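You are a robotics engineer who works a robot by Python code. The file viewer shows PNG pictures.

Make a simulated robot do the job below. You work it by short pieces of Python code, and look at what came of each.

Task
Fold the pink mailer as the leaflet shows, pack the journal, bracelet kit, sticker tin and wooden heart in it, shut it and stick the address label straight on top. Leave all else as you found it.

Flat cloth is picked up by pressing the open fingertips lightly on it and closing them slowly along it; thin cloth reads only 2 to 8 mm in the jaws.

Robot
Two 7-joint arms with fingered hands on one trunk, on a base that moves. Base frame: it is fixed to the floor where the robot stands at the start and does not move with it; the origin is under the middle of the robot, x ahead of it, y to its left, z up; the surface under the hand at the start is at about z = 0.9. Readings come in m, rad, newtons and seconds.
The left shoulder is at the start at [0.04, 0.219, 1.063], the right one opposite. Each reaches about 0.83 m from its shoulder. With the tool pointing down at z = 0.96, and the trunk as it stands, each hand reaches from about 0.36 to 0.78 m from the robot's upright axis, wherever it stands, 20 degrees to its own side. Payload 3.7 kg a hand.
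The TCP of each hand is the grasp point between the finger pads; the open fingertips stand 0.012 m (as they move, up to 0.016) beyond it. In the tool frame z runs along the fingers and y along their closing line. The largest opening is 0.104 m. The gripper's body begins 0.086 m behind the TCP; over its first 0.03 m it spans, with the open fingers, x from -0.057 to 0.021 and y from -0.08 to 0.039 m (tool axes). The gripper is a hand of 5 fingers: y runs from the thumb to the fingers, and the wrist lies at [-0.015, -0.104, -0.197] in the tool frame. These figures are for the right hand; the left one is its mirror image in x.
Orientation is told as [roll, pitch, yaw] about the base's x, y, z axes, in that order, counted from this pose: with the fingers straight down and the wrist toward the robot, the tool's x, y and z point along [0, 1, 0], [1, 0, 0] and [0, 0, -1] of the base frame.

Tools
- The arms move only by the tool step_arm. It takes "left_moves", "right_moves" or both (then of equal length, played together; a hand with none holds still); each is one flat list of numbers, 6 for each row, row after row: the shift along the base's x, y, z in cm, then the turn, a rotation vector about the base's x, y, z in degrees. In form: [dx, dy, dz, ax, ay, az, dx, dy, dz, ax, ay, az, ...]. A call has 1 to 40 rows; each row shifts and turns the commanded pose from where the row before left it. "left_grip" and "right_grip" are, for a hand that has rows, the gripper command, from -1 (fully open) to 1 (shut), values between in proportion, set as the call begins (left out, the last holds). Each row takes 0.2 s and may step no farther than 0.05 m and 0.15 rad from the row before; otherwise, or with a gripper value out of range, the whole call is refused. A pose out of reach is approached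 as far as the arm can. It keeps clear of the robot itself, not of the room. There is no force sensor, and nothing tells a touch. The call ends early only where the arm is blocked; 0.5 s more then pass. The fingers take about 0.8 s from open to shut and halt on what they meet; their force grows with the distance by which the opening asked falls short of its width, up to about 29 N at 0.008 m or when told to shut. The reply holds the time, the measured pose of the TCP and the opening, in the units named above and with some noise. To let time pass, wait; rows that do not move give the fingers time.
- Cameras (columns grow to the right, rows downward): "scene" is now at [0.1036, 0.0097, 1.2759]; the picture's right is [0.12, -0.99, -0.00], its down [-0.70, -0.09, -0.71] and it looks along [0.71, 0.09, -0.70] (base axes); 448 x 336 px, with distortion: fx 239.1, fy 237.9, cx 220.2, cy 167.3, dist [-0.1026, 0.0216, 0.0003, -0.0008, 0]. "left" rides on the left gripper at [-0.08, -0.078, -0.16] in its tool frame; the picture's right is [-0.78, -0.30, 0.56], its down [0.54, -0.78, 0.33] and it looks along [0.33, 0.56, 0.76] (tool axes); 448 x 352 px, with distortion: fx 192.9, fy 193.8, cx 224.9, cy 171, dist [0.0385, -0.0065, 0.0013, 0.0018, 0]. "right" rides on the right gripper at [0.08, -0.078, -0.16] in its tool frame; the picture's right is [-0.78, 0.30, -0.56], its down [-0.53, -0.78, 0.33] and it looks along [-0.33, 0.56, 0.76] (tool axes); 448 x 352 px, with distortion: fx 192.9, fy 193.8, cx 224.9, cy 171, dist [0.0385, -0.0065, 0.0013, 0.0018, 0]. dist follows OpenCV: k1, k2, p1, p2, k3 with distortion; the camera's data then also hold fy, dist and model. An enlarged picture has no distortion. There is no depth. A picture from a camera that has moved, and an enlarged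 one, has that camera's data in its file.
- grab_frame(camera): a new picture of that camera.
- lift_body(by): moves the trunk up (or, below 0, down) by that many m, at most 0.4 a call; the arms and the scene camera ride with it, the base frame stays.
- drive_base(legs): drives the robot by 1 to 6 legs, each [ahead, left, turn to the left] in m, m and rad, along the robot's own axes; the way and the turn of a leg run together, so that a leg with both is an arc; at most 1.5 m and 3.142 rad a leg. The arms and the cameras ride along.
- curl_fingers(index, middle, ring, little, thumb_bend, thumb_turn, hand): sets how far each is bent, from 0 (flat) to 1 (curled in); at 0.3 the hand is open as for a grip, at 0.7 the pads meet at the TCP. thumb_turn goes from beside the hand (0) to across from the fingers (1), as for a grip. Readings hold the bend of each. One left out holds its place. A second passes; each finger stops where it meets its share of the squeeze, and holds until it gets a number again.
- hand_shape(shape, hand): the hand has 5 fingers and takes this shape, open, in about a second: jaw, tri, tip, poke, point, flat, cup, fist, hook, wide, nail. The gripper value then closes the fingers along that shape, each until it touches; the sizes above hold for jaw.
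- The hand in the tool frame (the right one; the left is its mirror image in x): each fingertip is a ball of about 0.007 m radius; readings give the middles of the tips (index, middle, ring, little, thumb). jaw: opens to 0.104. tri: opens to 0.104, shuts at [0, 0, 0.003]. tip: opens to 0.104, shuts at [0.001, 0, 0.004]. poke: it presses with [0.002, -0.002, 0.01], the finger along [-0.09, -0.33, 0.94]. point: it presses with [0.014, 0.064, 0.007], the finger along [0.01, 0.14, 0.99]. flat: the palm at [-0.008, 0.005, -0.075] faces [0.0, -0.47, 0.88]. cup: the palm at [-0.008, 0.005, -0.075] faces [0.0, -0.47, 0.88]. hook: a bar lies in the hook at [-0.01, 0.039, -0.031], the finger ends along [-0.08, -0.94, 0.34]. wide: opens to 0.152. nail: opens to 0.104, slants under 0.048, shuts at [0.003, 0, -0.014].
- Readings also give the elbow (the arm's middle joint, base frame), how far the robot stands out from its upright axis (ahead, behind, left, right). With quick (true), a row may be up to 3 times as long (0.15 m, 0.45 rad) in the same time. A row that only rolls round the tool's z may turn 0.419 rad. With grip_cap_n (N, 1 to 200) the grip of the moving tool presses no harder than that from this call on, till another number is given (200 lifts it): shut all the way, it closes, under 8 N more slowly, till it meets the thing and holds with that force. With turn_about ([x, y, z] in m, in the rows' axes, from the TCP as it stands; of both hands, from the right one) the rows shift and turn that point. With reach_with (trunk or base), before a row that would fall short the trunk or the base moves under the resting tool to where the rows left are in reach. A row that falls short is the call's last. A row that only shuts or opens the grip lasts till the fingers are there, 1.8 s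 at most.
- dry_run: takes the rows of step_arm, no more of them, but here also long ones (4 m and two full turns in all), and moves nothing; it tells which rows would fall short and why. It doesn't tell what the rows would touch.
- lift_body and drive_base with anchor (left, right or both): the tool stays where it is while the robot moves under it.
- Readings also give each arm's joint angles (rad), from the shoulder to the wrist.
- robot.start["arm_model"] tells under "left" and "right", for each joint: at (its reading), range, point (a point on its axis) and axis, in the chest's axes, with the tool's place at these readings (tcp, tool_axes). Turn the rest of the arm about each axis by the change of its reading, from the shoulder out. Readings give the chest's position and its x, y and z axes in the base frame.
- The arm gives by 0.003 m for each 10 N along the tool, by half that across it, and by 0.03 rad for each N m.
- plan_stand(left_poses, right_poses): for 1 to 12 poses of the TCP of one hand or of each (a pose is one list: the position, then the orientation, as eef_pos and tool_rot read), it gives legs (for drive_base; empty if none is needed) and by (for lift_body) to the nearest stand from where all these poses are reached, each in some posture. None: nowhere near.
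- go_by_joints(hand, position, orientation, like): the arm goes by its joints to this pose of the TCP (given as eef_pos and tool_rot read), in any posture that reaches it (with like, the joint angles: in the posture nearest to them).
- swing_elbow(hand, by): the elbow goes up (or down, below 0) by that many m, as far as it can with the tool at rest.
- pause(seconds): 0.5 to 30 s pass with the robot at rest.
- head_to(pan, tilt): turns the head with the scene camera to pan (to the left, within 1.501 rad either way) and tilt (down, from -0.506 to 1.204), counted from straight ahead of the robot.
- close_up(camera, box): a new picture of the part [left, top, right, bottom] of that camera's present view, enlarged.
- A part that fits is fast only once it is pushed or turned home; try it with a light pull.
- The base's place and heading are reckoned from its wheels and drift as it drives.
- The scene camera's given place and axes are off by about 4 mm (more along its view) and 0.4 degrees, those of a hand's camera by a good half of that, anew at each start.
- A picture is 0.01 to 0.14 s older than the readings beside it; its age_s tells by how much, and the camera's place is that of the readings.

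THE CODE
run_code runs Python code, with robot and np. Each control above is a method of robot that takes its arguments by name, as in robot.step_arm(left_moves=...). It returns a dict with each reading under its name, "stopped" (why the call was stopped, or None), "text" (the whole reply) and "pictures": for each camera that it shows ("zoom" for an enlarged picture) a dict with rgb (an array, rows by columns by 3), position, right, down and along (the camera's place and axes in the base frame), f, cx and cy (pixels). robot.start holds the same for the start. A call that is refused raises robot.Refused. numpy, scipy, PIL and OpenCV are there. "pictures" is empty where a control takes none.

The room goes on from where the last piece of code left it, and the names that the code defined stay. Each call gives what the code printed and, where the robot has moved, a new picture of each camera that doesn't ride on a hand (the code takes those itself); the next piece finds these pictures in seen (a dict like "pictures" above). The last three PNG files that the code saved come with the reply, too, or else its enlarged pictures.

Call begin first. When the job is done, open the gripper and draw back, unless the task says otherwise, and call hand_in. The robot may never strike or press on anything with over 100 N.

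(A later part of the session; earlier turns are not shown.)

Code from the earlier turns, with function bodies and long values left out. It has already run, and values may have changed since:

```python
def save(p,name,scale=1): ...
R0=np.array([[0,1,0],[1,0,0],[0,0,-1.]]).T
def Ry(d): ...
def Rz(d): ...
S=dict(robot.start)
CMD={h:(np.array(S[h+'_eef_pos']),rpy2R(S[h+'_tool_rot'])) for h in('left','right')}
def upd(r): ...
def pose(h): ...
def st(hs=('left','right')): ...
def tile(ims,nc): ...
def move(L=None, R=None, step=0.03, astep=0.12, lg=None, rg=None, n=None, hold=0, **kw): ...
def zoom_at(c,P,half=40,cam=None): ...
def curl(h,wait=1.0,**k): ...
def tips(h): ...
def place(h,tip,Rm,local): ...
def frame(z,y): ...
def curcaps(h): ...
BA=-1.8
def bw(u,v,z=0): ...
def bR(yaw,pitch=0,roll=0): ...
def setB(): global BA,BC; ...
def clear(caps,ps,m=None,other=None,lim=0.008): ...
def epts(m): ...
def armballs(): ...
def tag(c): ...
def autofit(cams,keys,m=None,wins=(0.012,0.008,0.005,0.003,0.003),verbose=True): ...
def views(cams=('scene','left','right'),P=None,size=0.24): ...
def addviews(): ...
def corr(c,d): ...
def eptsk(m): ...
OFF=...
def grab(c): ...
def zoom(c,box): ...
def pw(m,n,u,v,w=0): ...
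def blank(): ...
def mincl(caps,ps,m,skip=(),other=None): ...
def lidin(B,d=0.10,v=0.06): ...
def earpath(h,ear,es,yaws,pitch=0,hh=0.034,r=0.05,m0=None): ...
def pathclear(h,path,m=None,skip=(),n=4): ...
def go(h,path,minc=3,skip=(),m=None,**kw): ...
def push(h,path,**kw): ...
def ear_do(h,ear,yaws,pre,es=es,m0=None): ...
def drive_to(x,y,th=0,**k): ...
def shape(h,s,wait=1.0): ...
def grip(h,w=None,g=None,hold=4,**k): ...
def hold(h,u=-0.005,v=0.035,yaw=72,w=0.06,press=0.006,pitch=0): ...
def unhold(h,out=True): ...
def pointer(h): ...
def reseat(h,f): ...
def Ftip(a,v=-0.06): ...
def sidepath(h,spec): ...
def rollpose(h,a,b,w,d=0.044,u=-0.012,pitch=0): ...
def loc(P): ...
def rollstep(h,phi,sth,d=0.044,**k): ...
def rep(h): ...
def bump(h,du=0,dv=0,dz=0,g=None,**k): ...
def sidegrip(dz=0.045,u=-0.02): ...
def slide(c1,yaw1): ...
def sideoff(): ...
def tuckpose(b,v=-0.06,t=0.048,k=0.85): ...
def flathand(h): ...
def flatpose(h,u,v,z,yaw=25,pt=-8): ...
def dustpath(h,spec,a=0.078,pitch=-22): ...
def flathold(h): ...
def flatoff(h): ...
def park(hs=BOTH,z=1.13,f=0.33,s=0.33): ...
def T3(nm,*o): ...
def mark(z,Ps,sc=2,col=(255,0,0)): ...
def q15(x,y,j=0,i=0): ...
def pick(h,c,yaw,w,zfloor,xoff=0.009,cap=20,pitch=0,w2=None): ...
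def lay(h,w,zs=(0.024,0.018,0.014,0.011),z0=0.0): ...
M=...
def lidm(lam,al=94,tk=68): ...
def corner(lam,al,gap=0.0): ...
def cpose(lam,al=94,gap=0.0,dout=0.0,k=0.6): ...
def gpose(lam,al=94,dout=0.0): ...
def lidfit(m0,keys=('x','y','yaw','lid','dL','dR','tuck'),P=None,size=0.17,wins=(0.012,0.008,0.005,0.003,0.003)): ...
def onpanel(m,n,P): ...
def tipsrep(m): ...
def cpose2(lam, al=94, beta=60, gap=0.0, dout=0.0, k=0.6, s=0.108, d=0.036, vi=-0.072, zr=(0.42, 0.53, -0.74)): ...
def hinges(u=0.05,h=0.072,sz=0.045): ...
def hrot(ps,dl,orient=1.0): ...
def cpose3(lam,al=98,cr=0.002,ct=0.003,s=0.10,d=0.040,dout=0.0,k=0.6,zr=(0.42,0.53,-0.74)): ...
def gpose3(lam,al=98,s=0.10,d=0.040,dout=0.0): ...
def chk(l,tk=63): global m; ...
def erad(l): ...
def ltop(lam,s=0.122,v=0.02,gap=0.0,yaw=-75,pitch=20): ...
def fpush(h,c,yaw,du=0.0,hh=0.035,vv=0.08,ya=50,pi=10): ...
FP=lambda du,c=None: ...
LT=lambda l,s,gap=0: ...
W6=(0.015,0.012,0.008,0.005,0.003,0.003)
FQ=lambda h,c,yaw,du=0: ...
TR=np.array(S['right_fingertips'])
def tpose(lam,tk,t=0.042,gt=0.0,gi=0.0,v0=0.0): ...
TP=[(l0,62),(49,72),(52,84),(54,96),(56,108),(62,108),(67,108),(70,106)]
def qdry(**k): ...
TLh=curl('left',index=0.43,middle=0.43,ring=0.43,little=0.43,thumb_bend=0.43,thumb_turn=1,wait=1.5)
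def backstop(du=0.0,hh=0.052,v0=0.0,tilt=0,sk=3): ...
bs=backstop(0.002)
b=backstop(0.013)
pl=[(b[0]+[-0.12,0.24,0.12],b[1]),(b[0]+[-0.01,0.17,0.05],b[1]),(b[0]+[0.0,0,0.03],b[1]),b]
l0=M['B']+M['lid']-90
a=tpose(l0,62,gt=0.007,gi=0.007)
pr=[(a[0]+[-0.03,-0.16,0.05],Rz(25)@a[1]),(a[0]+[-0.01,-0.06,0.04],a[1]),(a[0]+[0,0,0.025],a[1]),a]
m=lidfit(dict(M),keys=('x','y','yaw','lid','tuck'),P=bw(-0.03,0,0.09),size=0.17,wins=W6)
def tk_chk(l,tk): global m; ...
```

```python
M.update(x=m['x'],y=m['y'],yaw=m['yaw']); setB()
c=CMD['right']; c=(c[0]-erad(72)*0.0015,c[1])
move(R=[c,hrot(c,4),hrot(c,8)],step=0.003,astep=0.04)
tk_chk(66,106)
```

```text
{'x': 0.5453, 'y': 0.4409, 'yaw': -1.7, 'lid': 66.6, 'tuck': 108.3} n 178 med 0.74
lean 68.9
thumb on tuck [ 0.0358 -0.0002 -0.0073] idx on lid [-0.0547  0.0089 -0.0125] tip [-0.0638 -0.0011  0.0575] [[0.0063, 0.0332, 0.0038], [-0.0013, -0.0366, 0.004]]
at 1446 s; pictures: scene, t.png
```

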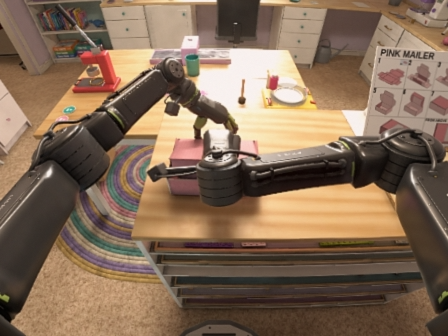

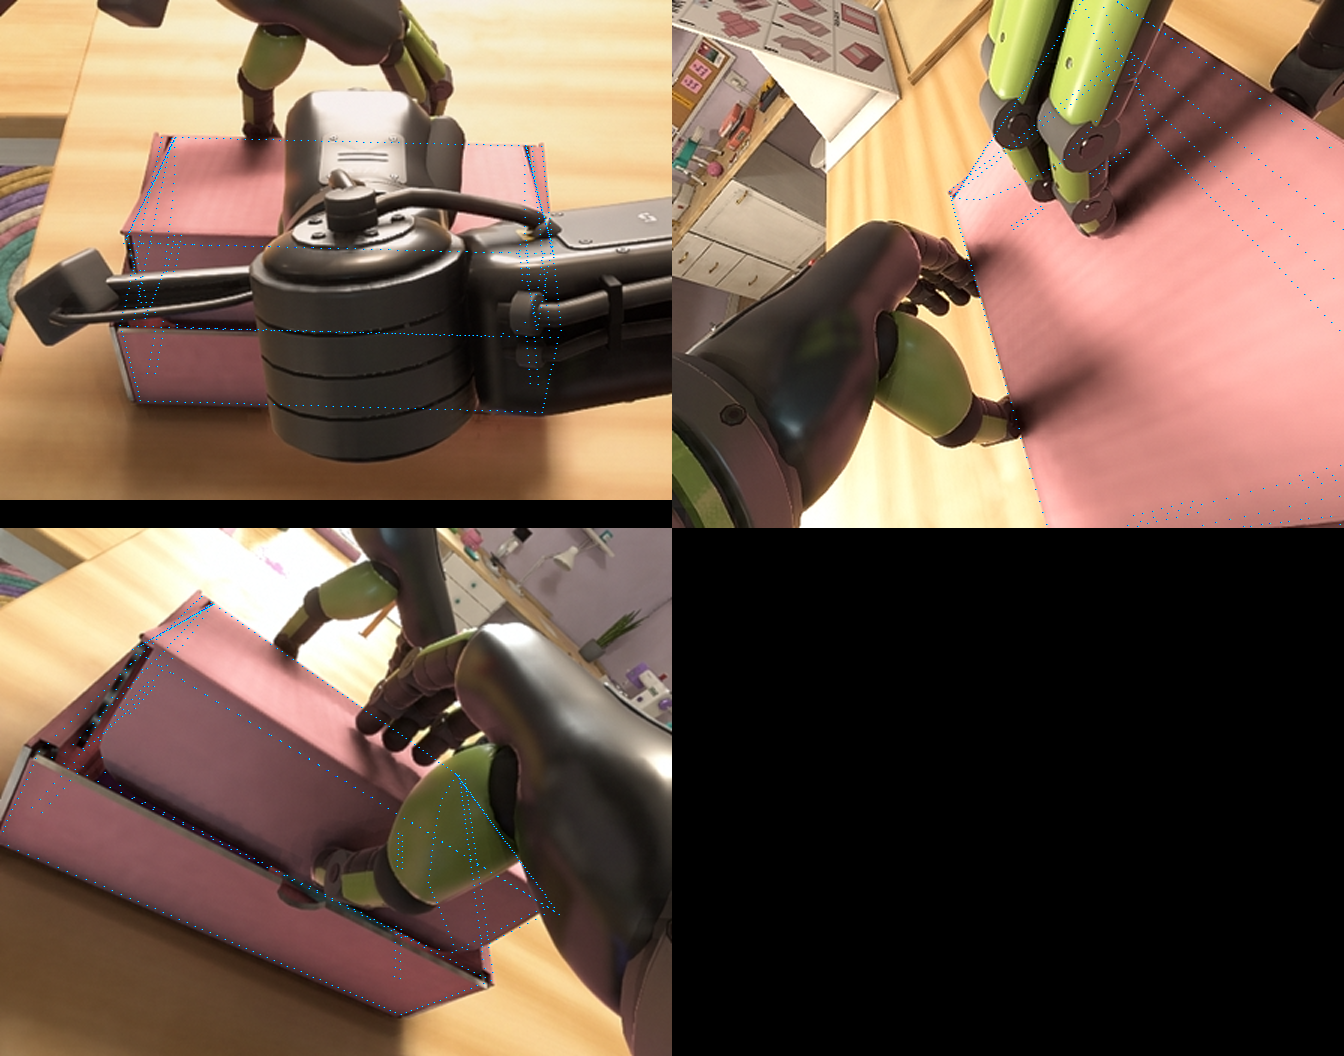

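```python
c=CMD['right']
move(R=[hrot(c,2.5),hrot(c,5.5)],step=0.003,astep=0.04)
tk_chk(71,106); st(['right'])
```

```text
{'x': 0.544, 'y': 0.4412, 'yaw': -1.9, 'lid': 68.6, 'tuck': 109.7} n 151 med 0.4
lean 70.8
thumb on tuck [ 0.0434  0.     -0.0072] idx on lid [-0.0552  0.0087 -0.0078] tip [-0.0632 -0.0005  0.0529] [[0.0063, 0.0332, 0.0038], [-0.0004, -0.0361, 0.0032]]
right [0.5047 0.4439 0.9933] [ -0.5 -28.5  -0.2] w 0.0539 elb [0.355, 0.1431, 1.153] q [1.353, 0.284, -1.721, 2.026, 0.168, -1.723, 1.738]
t 1447.3 stopped None base [0.0115, 0.4323, -0.0] chest [0.0158, 0.4296, 1.222]
at 1447 s; pictures: scene, t.png
```

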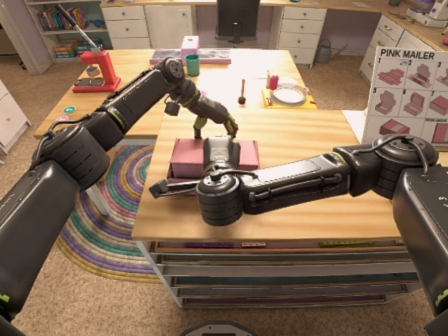

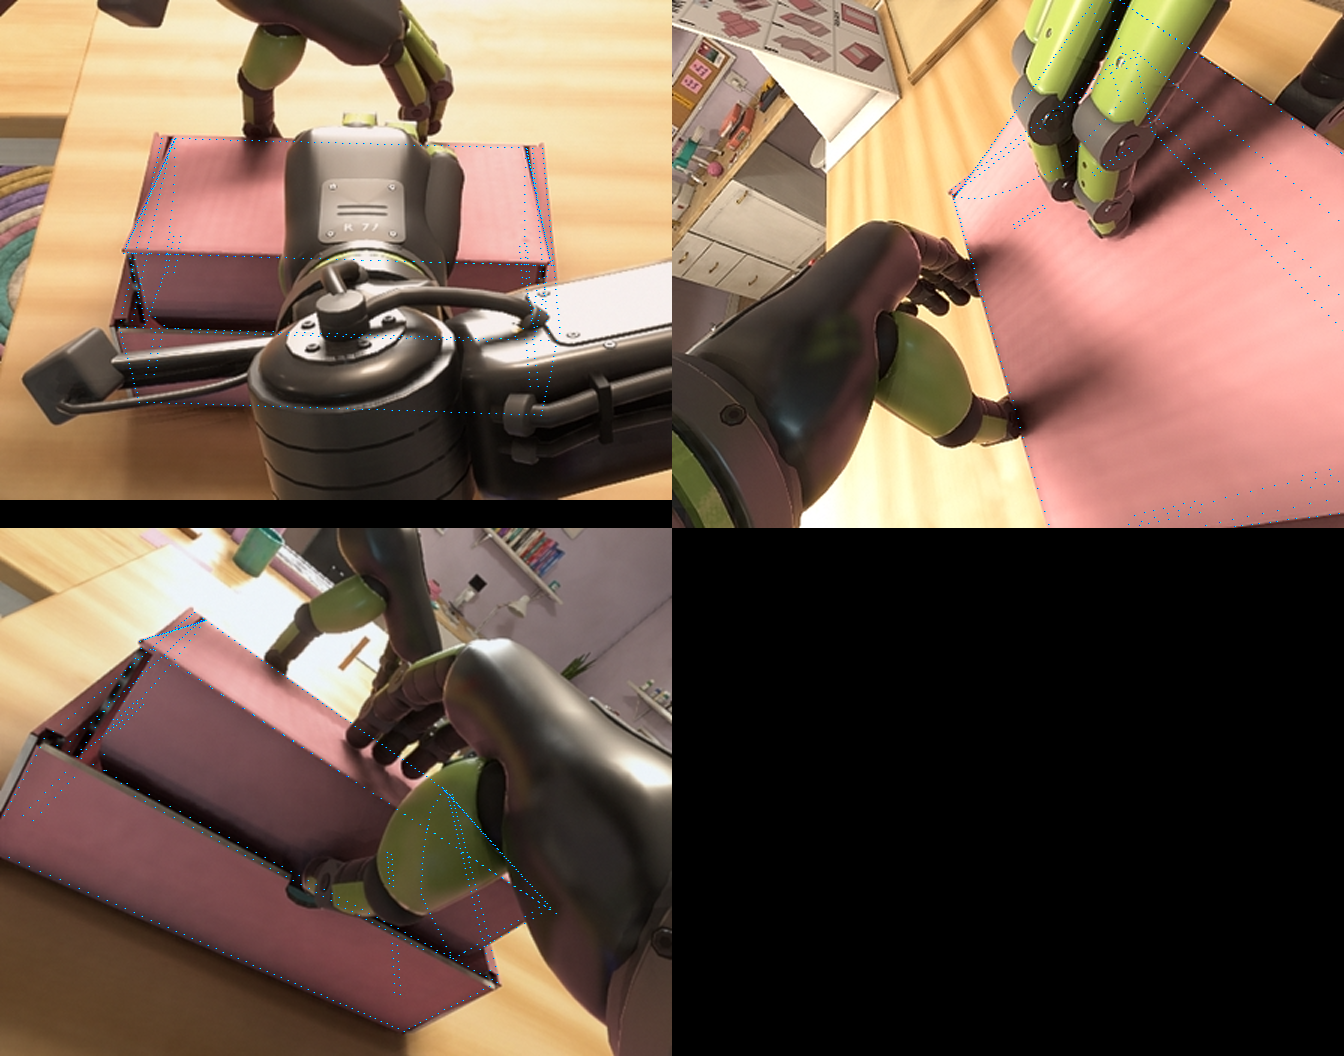

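```python
M.update(x=m['x'],y=m['y'],yaw=m['yaw']); setB()
c=CMD['right']; f0=c[0]+c[1]@TR[0]; print(loc(f0))
def rf(dp,dz,du=0): 
    Rm=Rz(BA)@Ry(dp)@Rz(-BA)@c[1]; return (f0+[0,0,dz]+Rz(BA)@[du,0,0]-Rm@TR[0],Rm)
path=[rf(10,-0.002),rf(22,-0.005,-0.001),rf(38,-0.010,-0.003)]
for ps in path: print(loc(ps[0]+ps[1]@TR[4]).round(4))
print(qdry(R=path)); move(R=path,step=0.004,astep=0.05)
tk_chk(77,100)
```

```text
[-0.008   0.0076  0.1043]
[-0.0706  0.0004  0.0819]
[-0.0745  0.0004  0.0924]
[-0.0759  0.0004  0.1057]
(True, 'every row is in reach\n')
{'x': 0.5416, 'y': 0.4417, 'yaw': -3.2, 'lid': 74.9, 'tuck': 104.9} n 225 med 0.75
lean 77.2
thumb on tuck [-0.0052 -0.0019 -0.0042] idx on lid [-0.0571  0.0075 -0.008 ] tip [-0.0673  0.0019  0.0381] [[0.0063, 0.0309, 0.0038], [-0.0003, -0.0315, 0.0041]]
at 1451 s; pictures: scene, t.png
```

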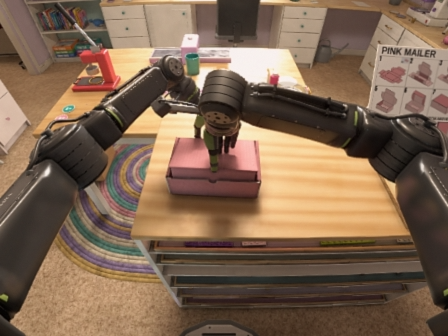

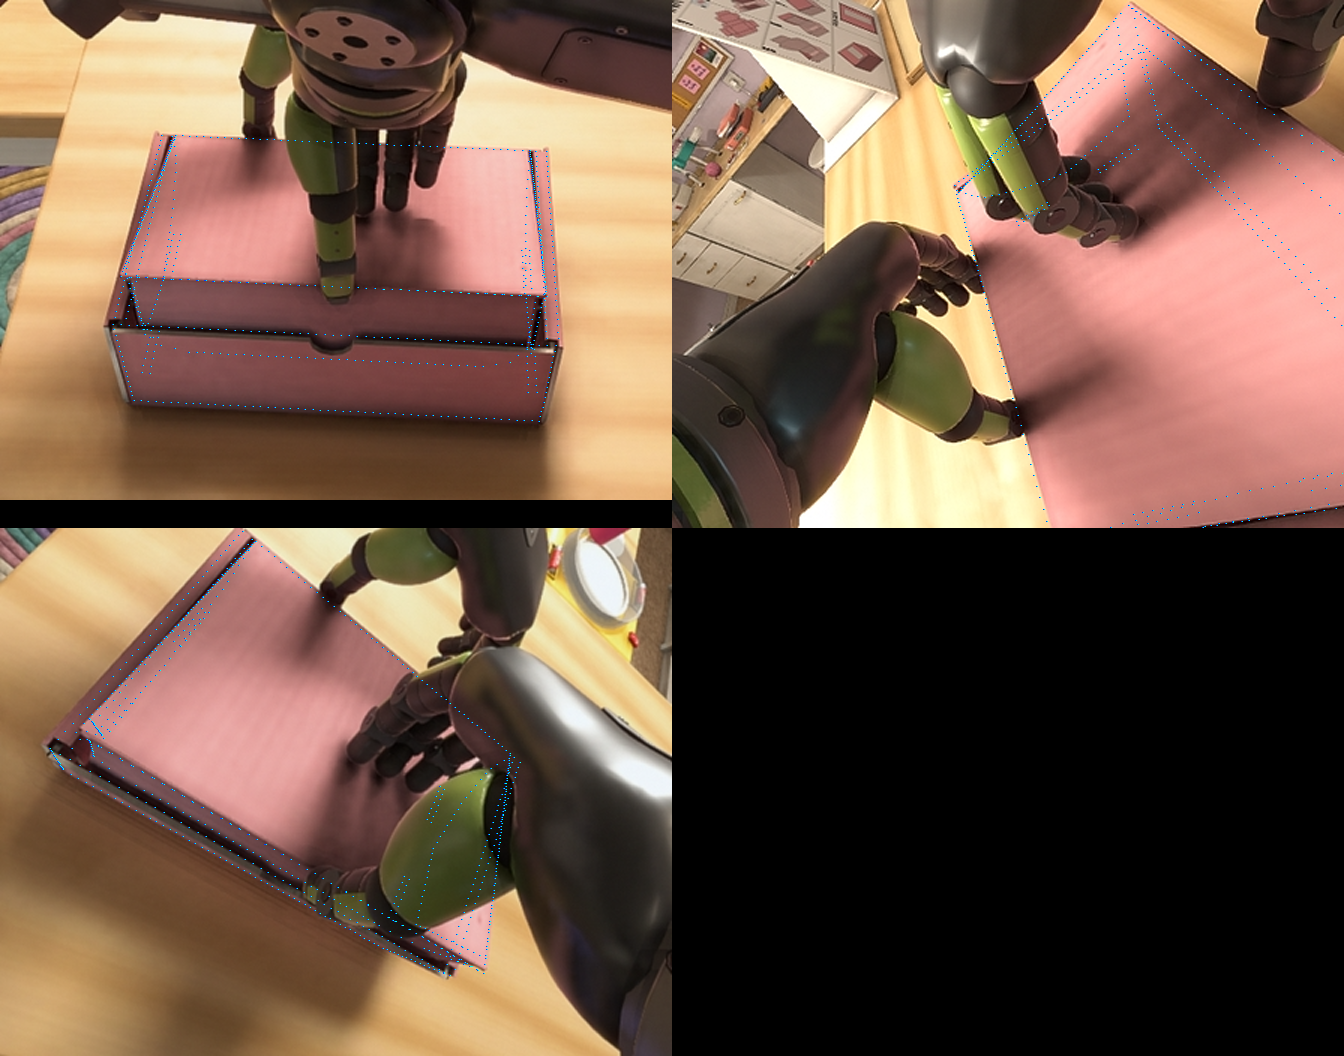

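```python
M.update(x=m['x'],y=m['y'],yaw=m['yaw']); setB()
c=CMD['right']
move(R=(c[0]+[0,0,-0.017],c[1]),step=0.003)
tk_chk(88,92); print(loc(tips('right')[0]),loc(tips('right')[4]))
```

```text
err right [ 1.  -1.4  3.7] 0.5
{'x': 0.5414, 'y': 0.4431, 'yaw': -3.3, 'lid': 90.8, 'tuck': 85.4} n 232 med 0.59
lean 93.1
thumb on tuck [-0.0309 -0.0034 -0.0011] idx on lid [-0.0658  0.0045 -0.0168] tip [-0.0722  0.0014 -0.0005] [[0.0047, 0.034, 0.0046], [-0.0003, -0.0315, 0.0041]]
[-0.0064  0.0059  0.0812] [-0.0708 -0.0019  0.0915]
at 1454 s; pictures: scene, t.png
```

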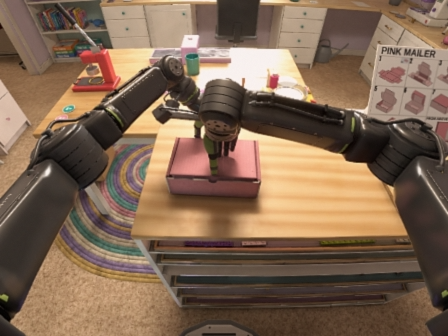

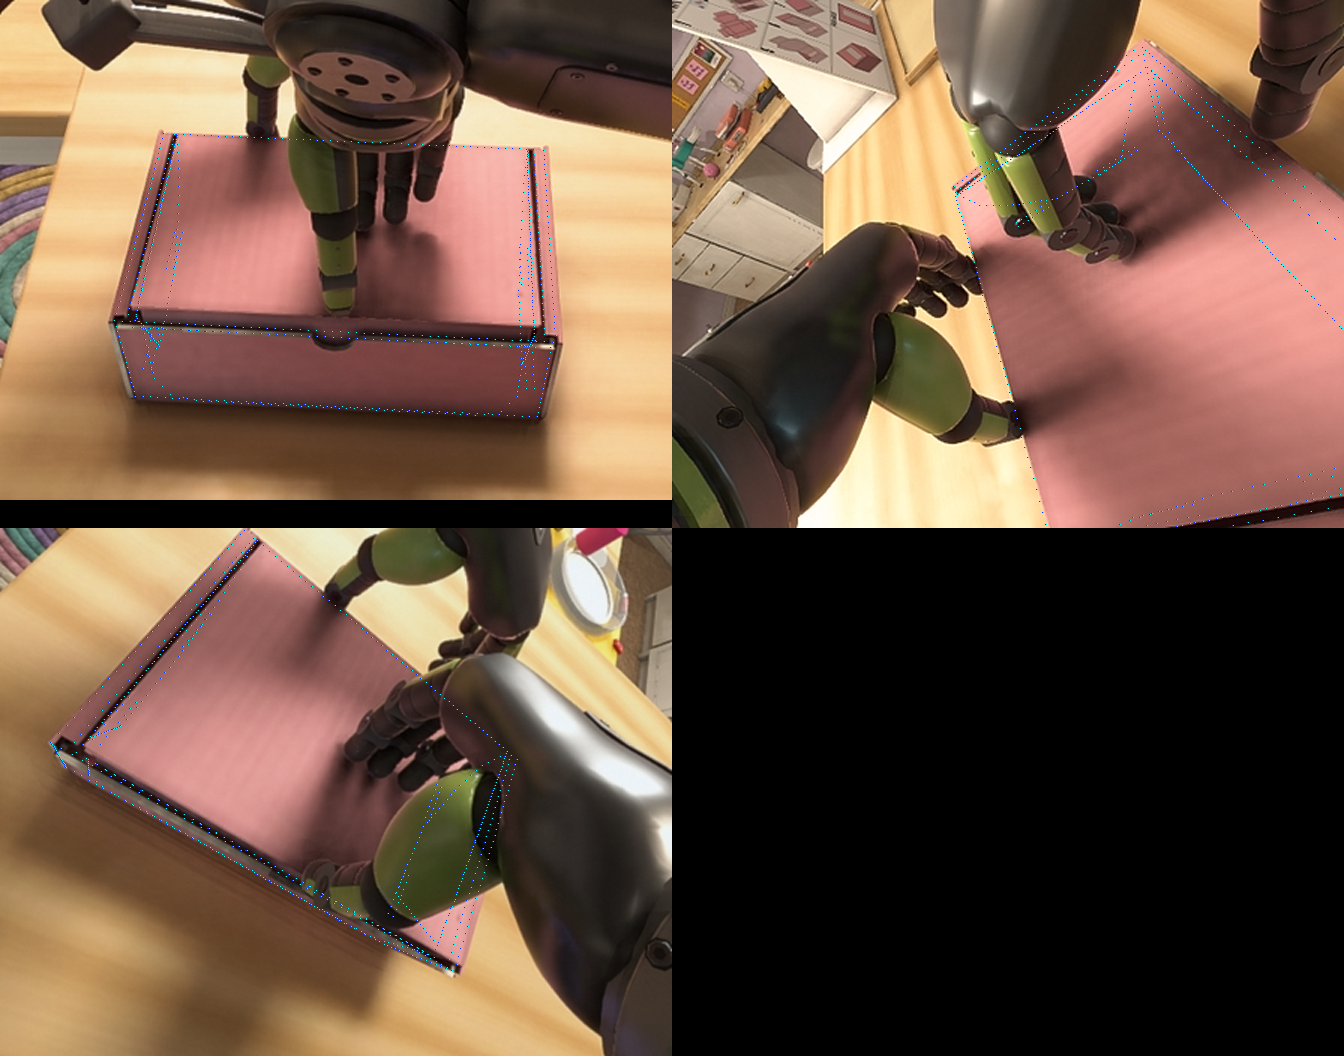

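```python
c=CMD['right']
move(R=(c[0]+[0,0,0.016],c[1]),step=0.003); upd(robot.pause(seconds=1.5))
M.update(x=0.5414,y=0.4425,yaw=-3.3); setB()
V=views(P=bw(-0.03,0,0.07),size=0.15); save(tile([z['rgb'] for z in V],2),'t2.png')
m=lidfit(lidm(85,90,96),keys=('x','y','yaw','lid'),P=bw(-0.03,0,0.08),size=0.17,wins=(0.004,0.003,0.003,0.002))
```

```text
{'x': 0.5411, 'y': 0.4422, 'yaw': -3.2, 'lid': 83.7} n 192 med 0.41
lean 86.0
at 1457 s; pictures: scene, t2.png, t.png
```

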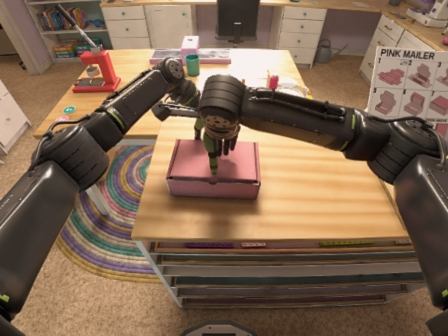

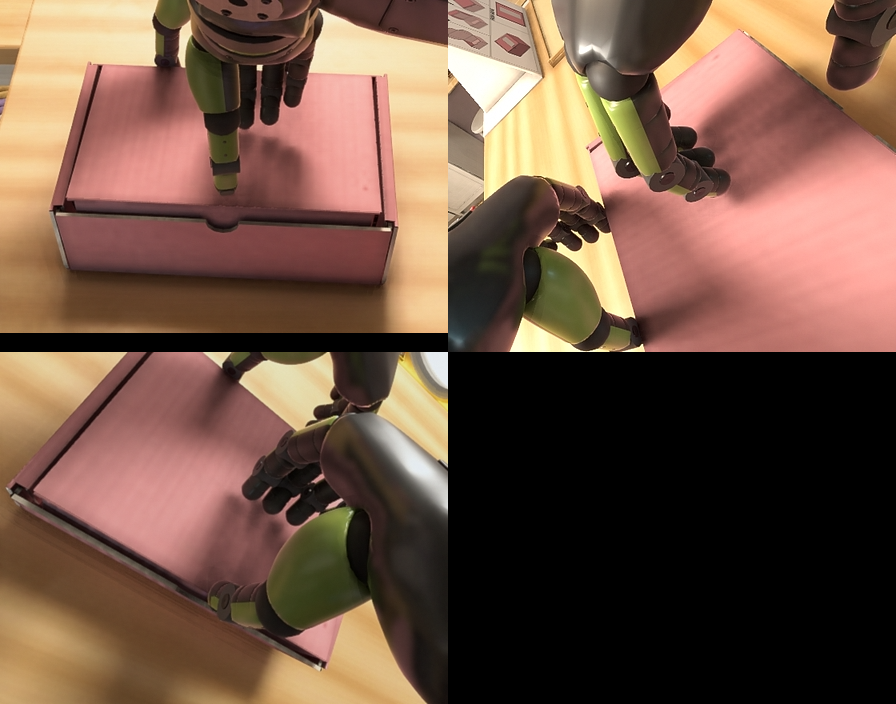

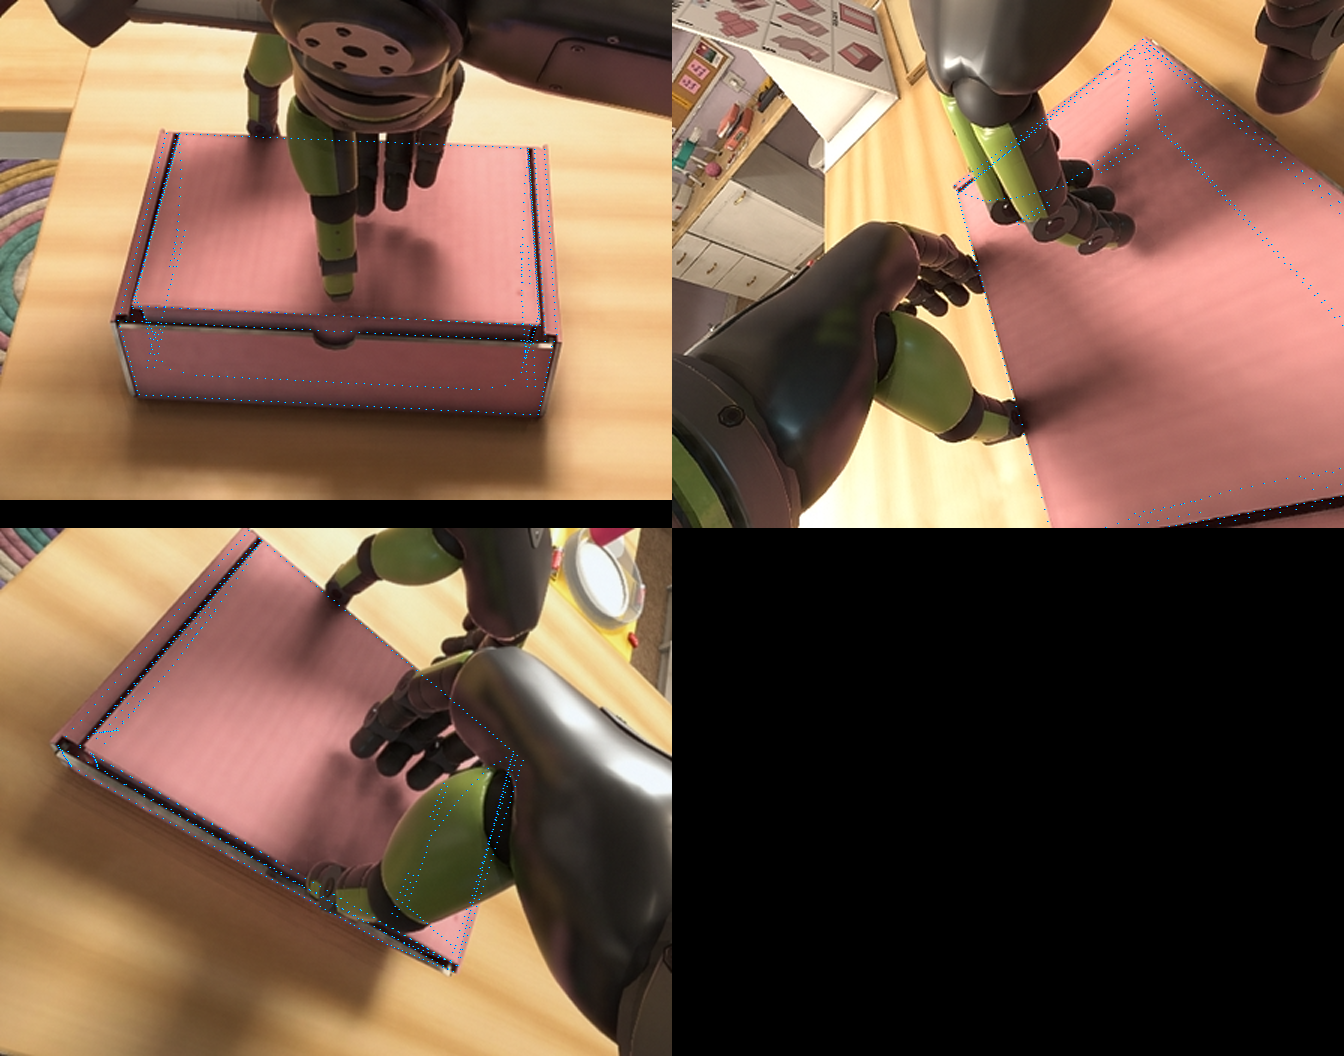

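```python
Rp=bR(0,-6)
TH=lambda h,u=-0.054,v=0.0: place('right',bw(u,v,h),Rp,TR[4])
print(clear(curcaps('right'),TH(0.10),lidm(86,90,96),(curcaps('left'),CMD['left']),lim=0.015),clear(curcaps('right'),TH(0.075),lidm(90,90,92),(curcaps('left'),CMD['left']),lim=0.015))
move(R=[(CMD['right'][0]+[0,0,0.008],None),TH(0.105),TH(0.090)],step=0.006,astep=0.06)
for h in(0.082,0.076,0.072):
    move(R=TH(h),step=0.003); upd(robot.pause(seconds=0.5)); print(h,loc(tips('right')[4]).round(4),((pose('right')[0]-CMD['right'][0])*1000).round(1),S['right_fingertips'][4])
V=views(P=bw(-0.03,0,0.07),size=0.15); save(tile([z['rgb'] for z in V],2),'t2.png')
```

```text
{'lid:t4': 13} {'F:t4': 12, 'lid:t1': 4, 'lid:th': 14, 'lid:t4': -4, 'lid:t2': 6, 'lid:t0': 4, 'tuck:t4': 11}
  err right [-0.2 -0.2  4.1] 0.2
0.082 [-0.0536 -0.0004  0.0867] [-0.2 -0.4  4. ] [0.0005, -0.0321, 0.0026]
  err right [-0.   0.4  9.5] 0.4
0.076 [-0.0534 -0.0002  0.0848] [-0.2  0.5  9.3] [-0.0002, -0.032, 0.004]
  err right [ 1.1  0.6 12.1] 0.8
0.072 [-0.0528 -0.0003  0.0847] [ 0.7  0.5 12. ] [-0.0003, -0.0322, 0.0028]
at 1464 s; pictures: scene, t2.png
```

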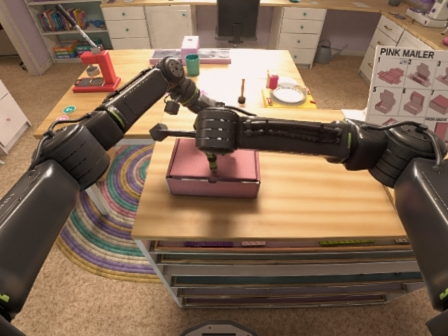

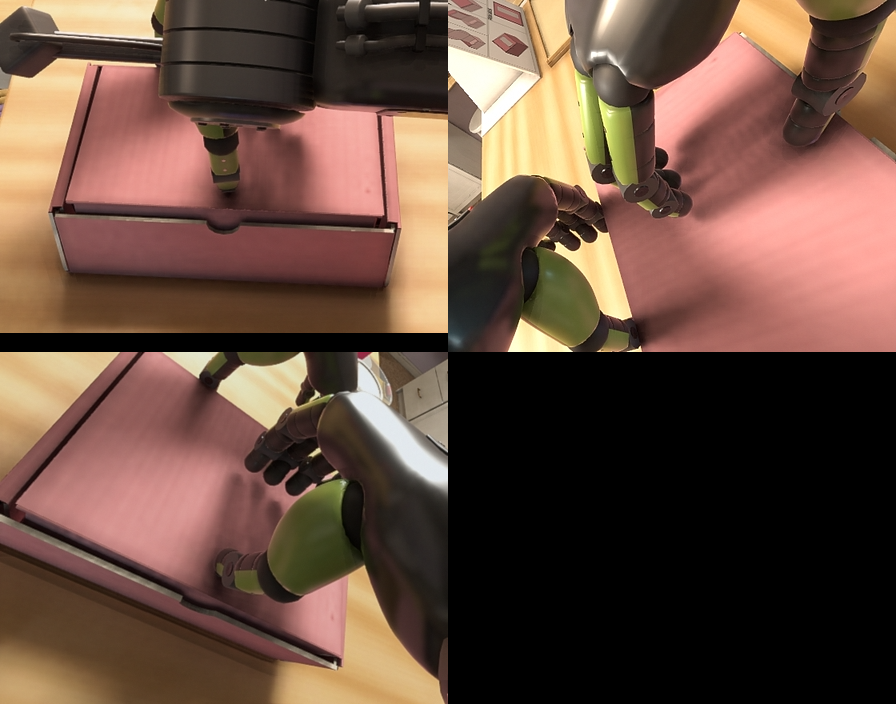

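```python
move(R=TH(0.11),step=0.008)
move(L=[(CMD['left'][0]+[0.01,0,0.05],None),(CMD['left'][0]+[-0.04,0.2,0.10],None)],step=0.02)
a=CMD['right']; go('right',[(a[0]+[-0.03,-0.20,0.03],Rz(35)@R0)],step=0.025)
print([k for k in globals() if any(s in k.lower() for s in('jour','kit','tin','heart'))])
V=views(P=bw(-0.02,0,0.06),size=0.14); save(tile([z['rgb'] for z in V],2),'t2.png'); st()
```

```text
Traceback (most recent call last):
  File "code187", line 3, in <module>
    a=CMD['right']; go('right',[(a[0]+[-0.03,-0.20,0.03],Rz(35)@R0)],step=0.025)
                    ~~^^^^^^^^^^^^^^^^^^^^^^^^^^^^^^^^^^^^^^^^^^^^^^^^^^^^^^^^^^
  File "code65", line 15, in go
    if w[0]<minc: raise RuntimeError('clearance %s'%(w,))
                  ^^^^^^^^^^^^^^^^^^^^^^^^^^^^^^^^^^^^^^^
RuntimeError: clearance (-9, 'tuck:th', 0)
at 1469 s; pictures: scene
```

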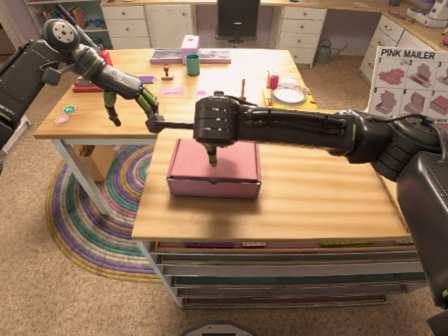

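```python
M.update(lid=86.5+90-M['B']-90+0,tuck=95,dL=90,dR=90); M['lid']=90+86.5-M['B']-90+0 if False else lidm(86.5)['lid']; print(M['lid'])
a=CMD['right']; go('right',[(a[0]+[-0.03,-0.20,0.03],Rz(35)@R0)],step=0.025)
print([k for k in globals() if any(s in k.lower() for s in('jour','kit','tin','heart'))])
V=views(P=bw(-0.02,0,0.06),size=0.14); save(tile([z['rgb'] for z in V],2),'t2.png'); st()
m=lidfit(lidm(86.5,90,96),keys=('x','y','yaw','lid'),P=bw(-0.01,0,0.06),size=0.15,wins=(0.004,0.003,0.003,0.002))
```

```text
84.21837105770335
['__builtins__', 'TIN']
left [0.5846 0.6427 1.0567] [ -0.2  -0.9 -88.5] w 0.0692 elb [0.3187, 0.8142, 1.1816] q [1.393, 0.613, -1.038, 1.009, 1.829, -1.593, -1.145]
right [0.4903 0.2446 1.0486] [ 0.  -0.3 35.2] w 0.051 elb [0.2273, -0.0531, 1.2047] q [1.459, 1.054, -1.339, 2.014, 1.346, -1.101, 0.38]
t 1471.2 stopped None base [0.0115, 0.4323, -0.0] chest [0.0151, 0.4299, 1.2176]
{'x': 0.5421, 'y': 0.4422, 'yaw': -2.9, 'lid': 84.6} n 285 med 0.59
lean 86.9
at 1471 s; pictures: scene, t2.png, t.png
```

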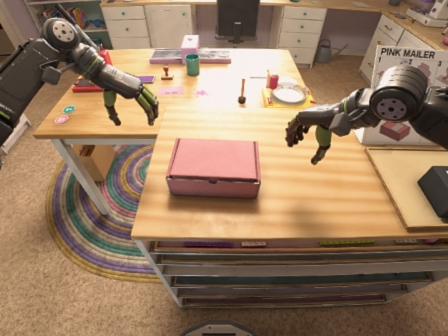

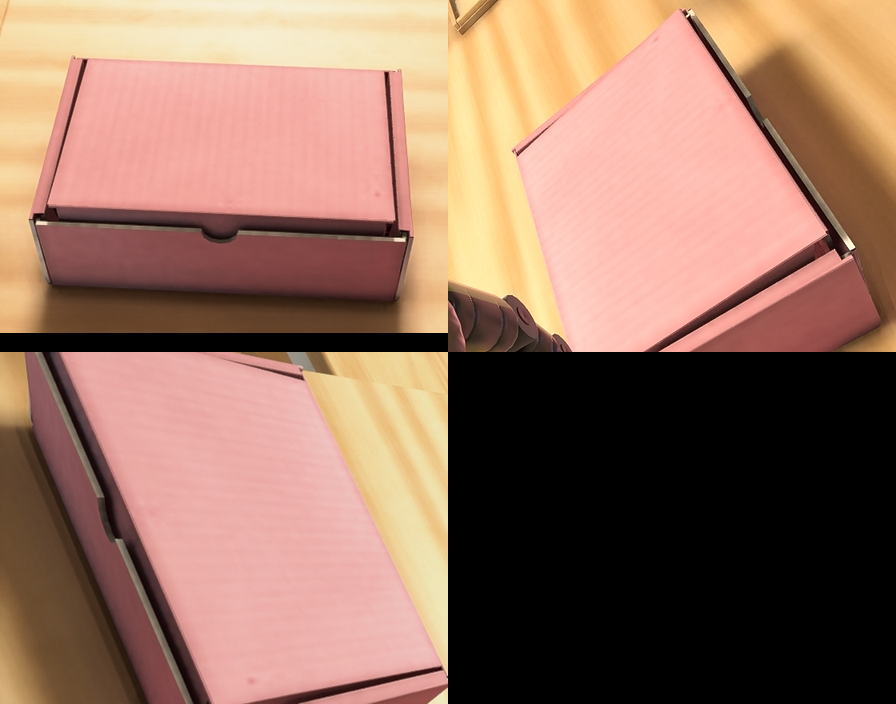

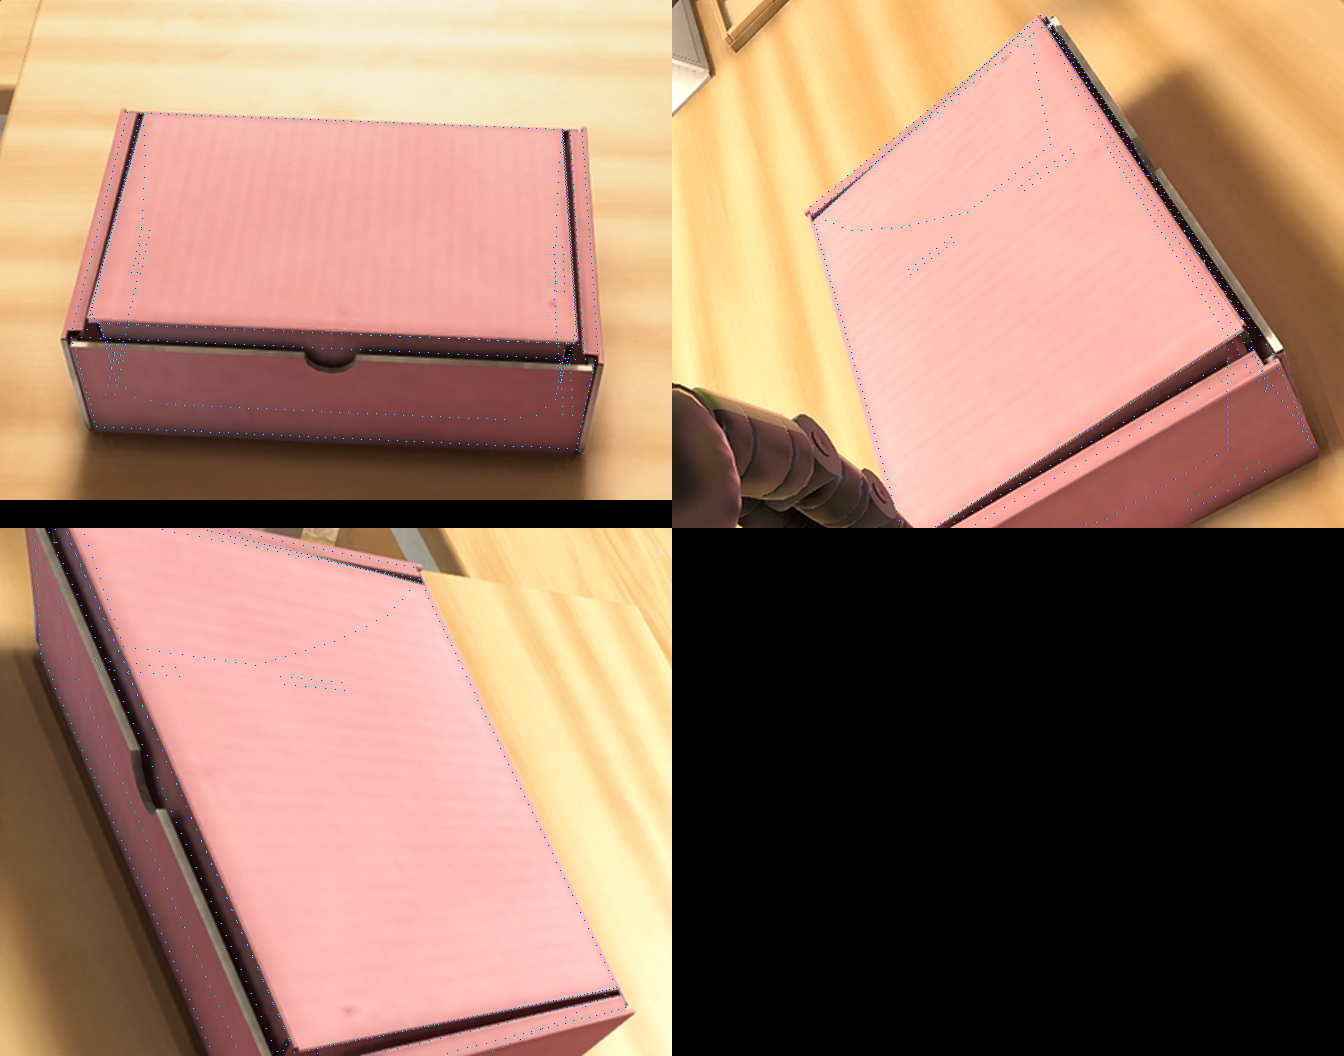

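```python
import linecache,re
names=sorted([k for k in linecache.cache if re.match(r'code\d+',k)],key=lambda k:int(k[4:]))
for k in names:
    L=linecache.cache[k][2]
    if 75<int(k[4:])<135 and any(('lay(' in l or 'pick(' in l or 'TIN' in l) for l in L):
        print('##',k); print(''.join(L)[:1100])
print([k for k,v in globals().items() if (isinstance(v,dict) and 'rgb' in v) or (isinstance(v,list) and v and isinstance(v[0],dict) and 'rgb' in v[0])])
```

```text
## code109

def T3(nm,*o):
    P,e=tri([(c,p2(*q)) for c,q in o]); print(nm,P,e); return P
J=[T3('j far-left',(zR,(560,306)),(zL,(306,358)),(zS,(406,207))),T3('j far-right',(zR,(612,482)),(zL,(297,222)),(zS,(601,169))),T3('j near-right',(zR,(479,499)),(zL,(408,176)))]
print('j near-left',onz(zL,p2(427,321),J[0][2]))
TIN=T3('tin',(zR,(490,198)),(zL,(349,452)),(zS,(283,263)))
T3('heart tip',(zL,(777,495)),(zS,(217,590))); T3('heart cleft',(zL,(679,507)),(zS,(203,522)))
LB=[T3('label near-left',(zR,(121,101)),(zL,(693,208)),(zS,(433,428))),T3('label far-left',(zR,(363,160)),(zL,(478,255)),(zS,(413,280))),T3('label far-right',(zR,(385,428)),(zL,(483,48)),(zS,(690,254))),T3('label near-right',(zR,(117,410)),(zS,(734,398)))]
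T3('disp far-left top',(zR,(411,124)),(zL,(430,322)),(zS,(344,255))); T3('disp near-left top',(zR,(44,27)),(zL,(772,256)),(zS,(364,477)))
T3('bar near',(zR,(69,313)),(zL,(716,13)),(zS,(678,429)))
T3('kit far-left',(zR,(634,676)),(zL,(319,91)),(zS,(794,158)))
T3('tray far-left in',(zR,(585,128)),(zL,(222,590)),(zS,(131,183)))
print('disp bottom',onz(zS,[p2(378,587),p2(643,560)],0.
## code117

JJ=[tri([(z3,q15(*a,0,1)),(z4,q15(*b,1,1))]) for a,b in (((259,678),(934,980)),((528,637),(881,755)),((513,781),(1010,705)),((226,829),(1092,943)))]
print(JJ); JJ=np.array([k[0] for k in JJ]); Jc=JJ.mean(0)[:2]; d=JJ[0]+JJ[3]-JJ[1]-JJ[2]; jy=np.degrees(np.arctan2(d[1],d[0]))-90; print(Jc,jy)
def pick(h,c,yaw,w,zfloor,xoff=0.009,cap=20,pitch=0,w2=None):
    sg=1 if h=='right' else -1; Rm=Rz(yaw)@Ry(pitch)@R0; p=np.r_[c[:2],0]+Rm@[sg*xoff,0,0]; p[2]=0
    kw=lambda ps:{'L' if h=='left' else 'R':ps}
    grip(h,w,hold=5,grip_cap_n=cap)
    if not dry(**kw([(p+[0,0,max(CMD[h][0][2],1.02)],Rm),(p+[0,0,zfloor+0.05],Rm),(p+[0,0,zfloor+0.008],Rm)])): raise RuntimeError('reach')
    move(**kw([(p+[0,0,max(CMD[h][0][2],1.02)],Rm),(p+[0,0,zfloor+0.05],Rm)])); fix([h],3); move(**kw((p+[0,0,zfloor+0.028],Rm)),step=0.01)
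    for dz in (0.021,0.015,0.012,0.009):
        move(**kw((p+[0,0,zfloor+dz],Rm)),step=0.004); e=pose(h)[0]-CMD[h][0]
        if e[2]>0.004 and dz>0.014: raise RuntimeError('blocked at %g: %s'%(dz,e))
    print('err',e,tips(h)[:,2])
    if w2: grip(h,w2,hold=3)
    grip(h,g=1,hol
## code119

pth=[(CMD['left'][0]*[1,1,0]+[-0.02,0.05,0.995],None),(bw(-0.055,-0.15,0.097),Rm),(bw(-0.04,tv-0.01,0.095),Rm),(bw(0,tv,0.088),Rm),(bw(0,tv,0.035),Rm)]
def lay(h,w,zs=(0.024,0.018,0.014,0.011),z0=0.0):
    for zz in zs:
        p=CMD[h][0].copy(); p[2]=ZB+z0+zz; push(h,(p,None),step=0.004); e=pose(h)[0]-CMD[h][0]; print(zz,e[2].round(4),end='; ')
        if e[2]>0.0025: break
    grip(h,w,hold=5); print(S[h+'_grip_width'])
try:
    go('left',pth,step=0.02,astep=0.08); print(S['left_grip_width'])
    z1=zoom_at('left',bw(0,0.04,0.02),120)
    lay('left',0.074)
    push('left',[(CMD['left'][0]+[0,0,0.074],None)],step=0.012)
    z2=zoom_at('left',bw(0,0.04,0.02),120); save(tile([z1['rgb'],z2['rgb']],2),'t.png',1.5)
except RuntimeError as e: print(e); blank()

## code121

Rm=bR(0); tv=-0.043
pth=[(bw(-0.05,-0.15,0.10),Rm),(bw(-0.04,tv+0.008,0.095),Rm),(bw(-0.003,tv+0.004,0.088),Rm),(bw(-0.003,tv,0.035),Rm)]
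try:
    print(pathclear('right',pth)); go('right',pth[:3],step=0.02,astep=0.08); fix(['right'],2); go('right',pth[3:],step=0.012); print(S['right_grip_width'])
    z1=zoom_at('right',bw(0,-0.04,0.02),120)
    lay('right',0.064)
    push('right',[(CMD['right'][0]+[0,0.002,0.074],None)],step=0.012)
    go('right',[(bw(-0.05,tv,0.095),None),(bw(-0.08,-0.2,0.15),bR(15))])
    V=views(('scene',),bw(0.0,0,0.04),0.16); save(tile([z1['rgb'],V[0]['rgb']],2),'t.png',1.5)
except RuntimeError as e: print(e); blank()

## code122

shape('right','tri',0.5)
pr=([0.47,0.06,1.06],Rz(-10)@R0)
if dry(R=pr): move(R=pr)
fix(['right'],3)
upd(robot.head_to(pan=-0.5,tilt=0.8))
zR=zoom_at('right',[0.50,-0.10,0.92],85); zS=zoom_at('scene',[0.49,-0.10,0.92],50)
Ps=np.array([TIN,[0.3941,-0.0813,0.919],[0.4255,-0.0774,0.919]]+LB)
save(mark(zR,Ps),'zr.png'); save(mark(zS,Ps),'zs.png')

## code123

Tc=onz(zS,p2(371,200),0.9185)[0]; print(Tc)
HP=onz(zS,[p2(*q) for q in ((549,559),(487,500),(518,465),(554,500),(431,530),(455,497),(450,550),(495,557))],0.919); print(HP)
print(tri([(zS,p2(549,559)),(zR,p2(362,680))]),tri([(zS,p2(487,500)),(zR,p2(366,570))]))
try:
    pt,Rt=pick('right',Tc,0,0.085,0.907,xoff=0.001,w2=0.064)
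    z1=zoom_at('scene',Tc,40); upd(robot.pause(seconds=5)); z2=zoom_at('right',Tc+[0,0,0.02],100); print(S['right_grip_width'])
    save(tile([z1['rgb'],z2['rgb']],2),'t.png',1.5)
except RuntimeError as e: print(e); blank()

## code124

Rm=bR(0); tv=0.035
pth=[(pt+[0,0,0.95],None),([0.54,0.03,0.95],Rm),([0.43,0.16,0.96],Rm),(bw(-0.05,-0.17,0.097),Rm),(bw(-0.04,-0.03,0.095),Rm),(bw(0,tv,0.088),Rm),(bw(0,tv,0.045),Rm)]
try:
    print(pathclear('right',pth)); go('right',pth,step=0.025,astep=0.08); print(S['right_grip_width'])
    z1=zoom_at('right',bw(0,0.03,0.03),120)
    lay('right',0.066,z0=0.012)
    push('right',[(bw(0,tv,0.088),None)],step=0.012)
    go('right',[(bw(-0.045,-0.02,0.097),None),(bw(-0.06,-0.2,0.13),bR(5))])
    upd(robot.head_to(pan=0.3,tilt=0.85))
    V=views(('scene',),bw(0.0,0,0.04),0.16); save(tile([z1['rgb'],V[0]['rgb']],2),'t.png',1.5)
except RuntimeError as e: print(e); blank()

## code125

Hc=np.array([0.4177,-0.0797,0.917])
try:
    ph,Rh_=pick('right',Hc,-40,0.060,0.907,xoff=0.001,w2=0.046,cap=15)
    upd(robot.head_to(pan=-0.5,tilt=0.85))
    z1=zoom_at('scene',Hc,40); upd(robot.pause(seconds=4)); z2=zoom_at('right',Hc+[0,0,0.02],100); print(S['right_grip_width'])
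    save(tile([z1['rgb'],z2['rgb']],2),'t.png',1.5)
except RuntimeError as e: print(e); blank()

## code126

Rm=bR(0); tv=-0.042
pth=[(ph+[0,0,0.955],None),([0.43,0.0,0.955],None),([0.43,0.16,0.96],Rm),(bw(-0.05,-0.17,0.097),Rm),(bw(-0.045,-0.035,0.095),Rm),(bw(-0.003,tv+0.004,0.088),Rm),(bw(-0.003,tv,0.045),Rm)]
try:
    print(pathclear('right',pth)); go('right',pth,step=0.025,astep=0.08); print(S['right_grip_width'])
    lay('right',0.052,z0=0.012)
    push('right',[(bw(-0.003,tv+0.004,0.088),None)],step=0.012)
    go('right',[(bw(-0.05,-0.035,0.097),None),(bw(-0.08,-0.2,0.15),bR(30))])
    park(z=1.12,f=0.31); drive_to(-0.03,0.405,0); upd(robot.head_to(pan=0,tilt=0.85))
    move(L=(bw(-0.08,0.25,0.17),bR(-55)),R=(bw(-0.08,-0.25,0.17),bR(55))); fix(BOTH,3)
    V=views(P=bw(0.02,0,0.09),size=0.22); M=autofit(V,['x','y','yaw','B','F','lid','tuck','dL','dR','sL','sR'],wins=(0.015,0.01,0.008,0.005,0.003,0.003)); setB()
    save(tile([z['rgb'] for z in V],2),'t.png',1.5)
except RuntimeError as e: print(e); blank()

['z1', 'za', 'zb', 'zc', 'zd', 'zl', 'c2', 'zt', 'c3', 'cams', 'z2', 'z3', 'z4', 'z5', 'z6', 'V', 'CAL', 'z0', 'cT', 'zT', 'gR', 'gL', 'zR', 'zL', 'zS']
at 1471 s; pictures: none, as the robot has not moved
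```

```python
M.update({k:m[k] for k in('x','y','yaw','lid')}); setB()
def campose(h,C,Rm): return (np.array(C)-Rm@np.array([0.08 if h=='right' else -0.08,-0.078,-0.16]),Rm)
pr=campose('right',bw(-0.02,-0.107,0.26),bR(35,0)); pl=campose('left',bw(-0.02,0.107,0.26),bR(-35,0))
print(pr[0],pl[0])
for h,ps in(('right',pr),('left',pl)): print(clear(curcaps(h),ps,M,lim=0.02))
pl0=(CMD['left'][0]+[-0.03,0.08,0.03],CMD['left'][1]); move(L=pl0)
def bright(im,g=0.45): return (255*(im/255.)**g).astype(np.uint8)
out=[]
pr=campose('right',bw(-0.02,-0.107,0.27),bR(70,0))
go('right',[pr],step=0.025); upd(robot.pause(seconds=0.5))
for u in(-0.045,0.0): out.append(bright(zoom_at('right',bw(u,-0.106,0.06),37)['rgb']))
print(loc(grab('right')['position']))
go('right',[(pr[0]+[-0.03,-0.12,0.03],bR(45))],step=0.025)
pl=campose('left',bw(-0.02,0.107,0.27),bR(-70,0))
go('left',[pl],step=0.025); upd(robot.pause(seconds=0.5))
for u in(-0.045,0.0): out.append(bright(zoom_at('left',bw(u,0.106,0.06),37)['rgb']))
print(loc(grab('left')['position']))
save(tile(out,2),'t.png',1.5)
```

```text
[0.6252 0.31   1.002 ] [0.6382 0.5652 1.002 ]
{}
{}
Traceback (most recent call last):
  File "code190", line 11, in <module>
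    for u in(-0.045,0.0): out.append(bright(zoom_at('right',bw(u,-0.106,0.06),37)['rgb']))
                                            ~~~~~~~^^^^^^^^^^^^^^^^^^^^^^^^^^^^^^
  File "code13", line 3, in zoom_at
    cam=cam or grab(c)
               ~~~~^^^
  File "code56", line 3, in grab
    def grab(c): return corr(robot.grab_frame(camera=c)['pictures'][c],OFF[names.index(c)])
                                                                           ~~~~~~~~~~~^^^
ValueError: 'right' is not in list
at 1475 s; pictures: scene
```

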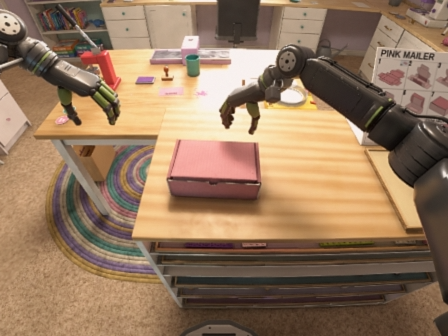

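```python
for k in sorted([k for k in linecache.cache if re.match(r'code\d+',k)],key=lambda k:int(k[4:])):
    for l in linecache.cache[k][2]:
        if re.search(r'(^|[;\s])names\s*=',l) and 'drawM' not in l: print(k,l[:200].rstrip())
print(OFF)
```

```text
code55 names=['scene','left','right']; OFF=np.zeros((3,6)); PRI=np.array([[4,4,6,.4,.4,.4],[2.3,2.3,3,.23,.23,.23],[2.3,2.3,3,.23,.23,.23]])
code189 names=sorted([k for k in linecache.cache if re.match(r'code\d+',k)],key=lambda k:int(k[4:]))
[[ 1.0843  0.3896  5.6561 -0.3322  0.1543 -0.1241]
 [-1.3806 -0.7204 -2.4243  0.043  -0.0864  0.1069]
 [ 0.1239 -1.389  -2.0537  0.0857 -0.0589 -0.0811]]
at 1475 s; pictures: none, as the robot has not moved
```

```python
names=['scene','left','right']
out=[]
for u in(-0.045,0.0): out.append(bright(zoom_at('right',bw(u,-0.106,0.06),37)['rgb']))
print(loc(grab('right')['position']))
go('right',[(pr[0]+[-0.08,-0.12,0.03],bR(45))],step=0.025)
pl=campose('left',bw(-0.02,0.107,0.27),bR(-70,0))
go('left',[pl],step=0.025); upd(robot.pause(seconds=0.5))
for u in(-0.045,0.0): out.append(bright(zoom_at('left',bw(u,0.106,0.06),37)['rgb']))
print(loc(grab('left')['position']))
save(tile(out,2),'t.png',1.5)
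```

```text
[-0.0209 -0.1055  0.2703]
[-0.0217  0.107   0.2717]
at 1481 s; pictures: scene, t.png
```

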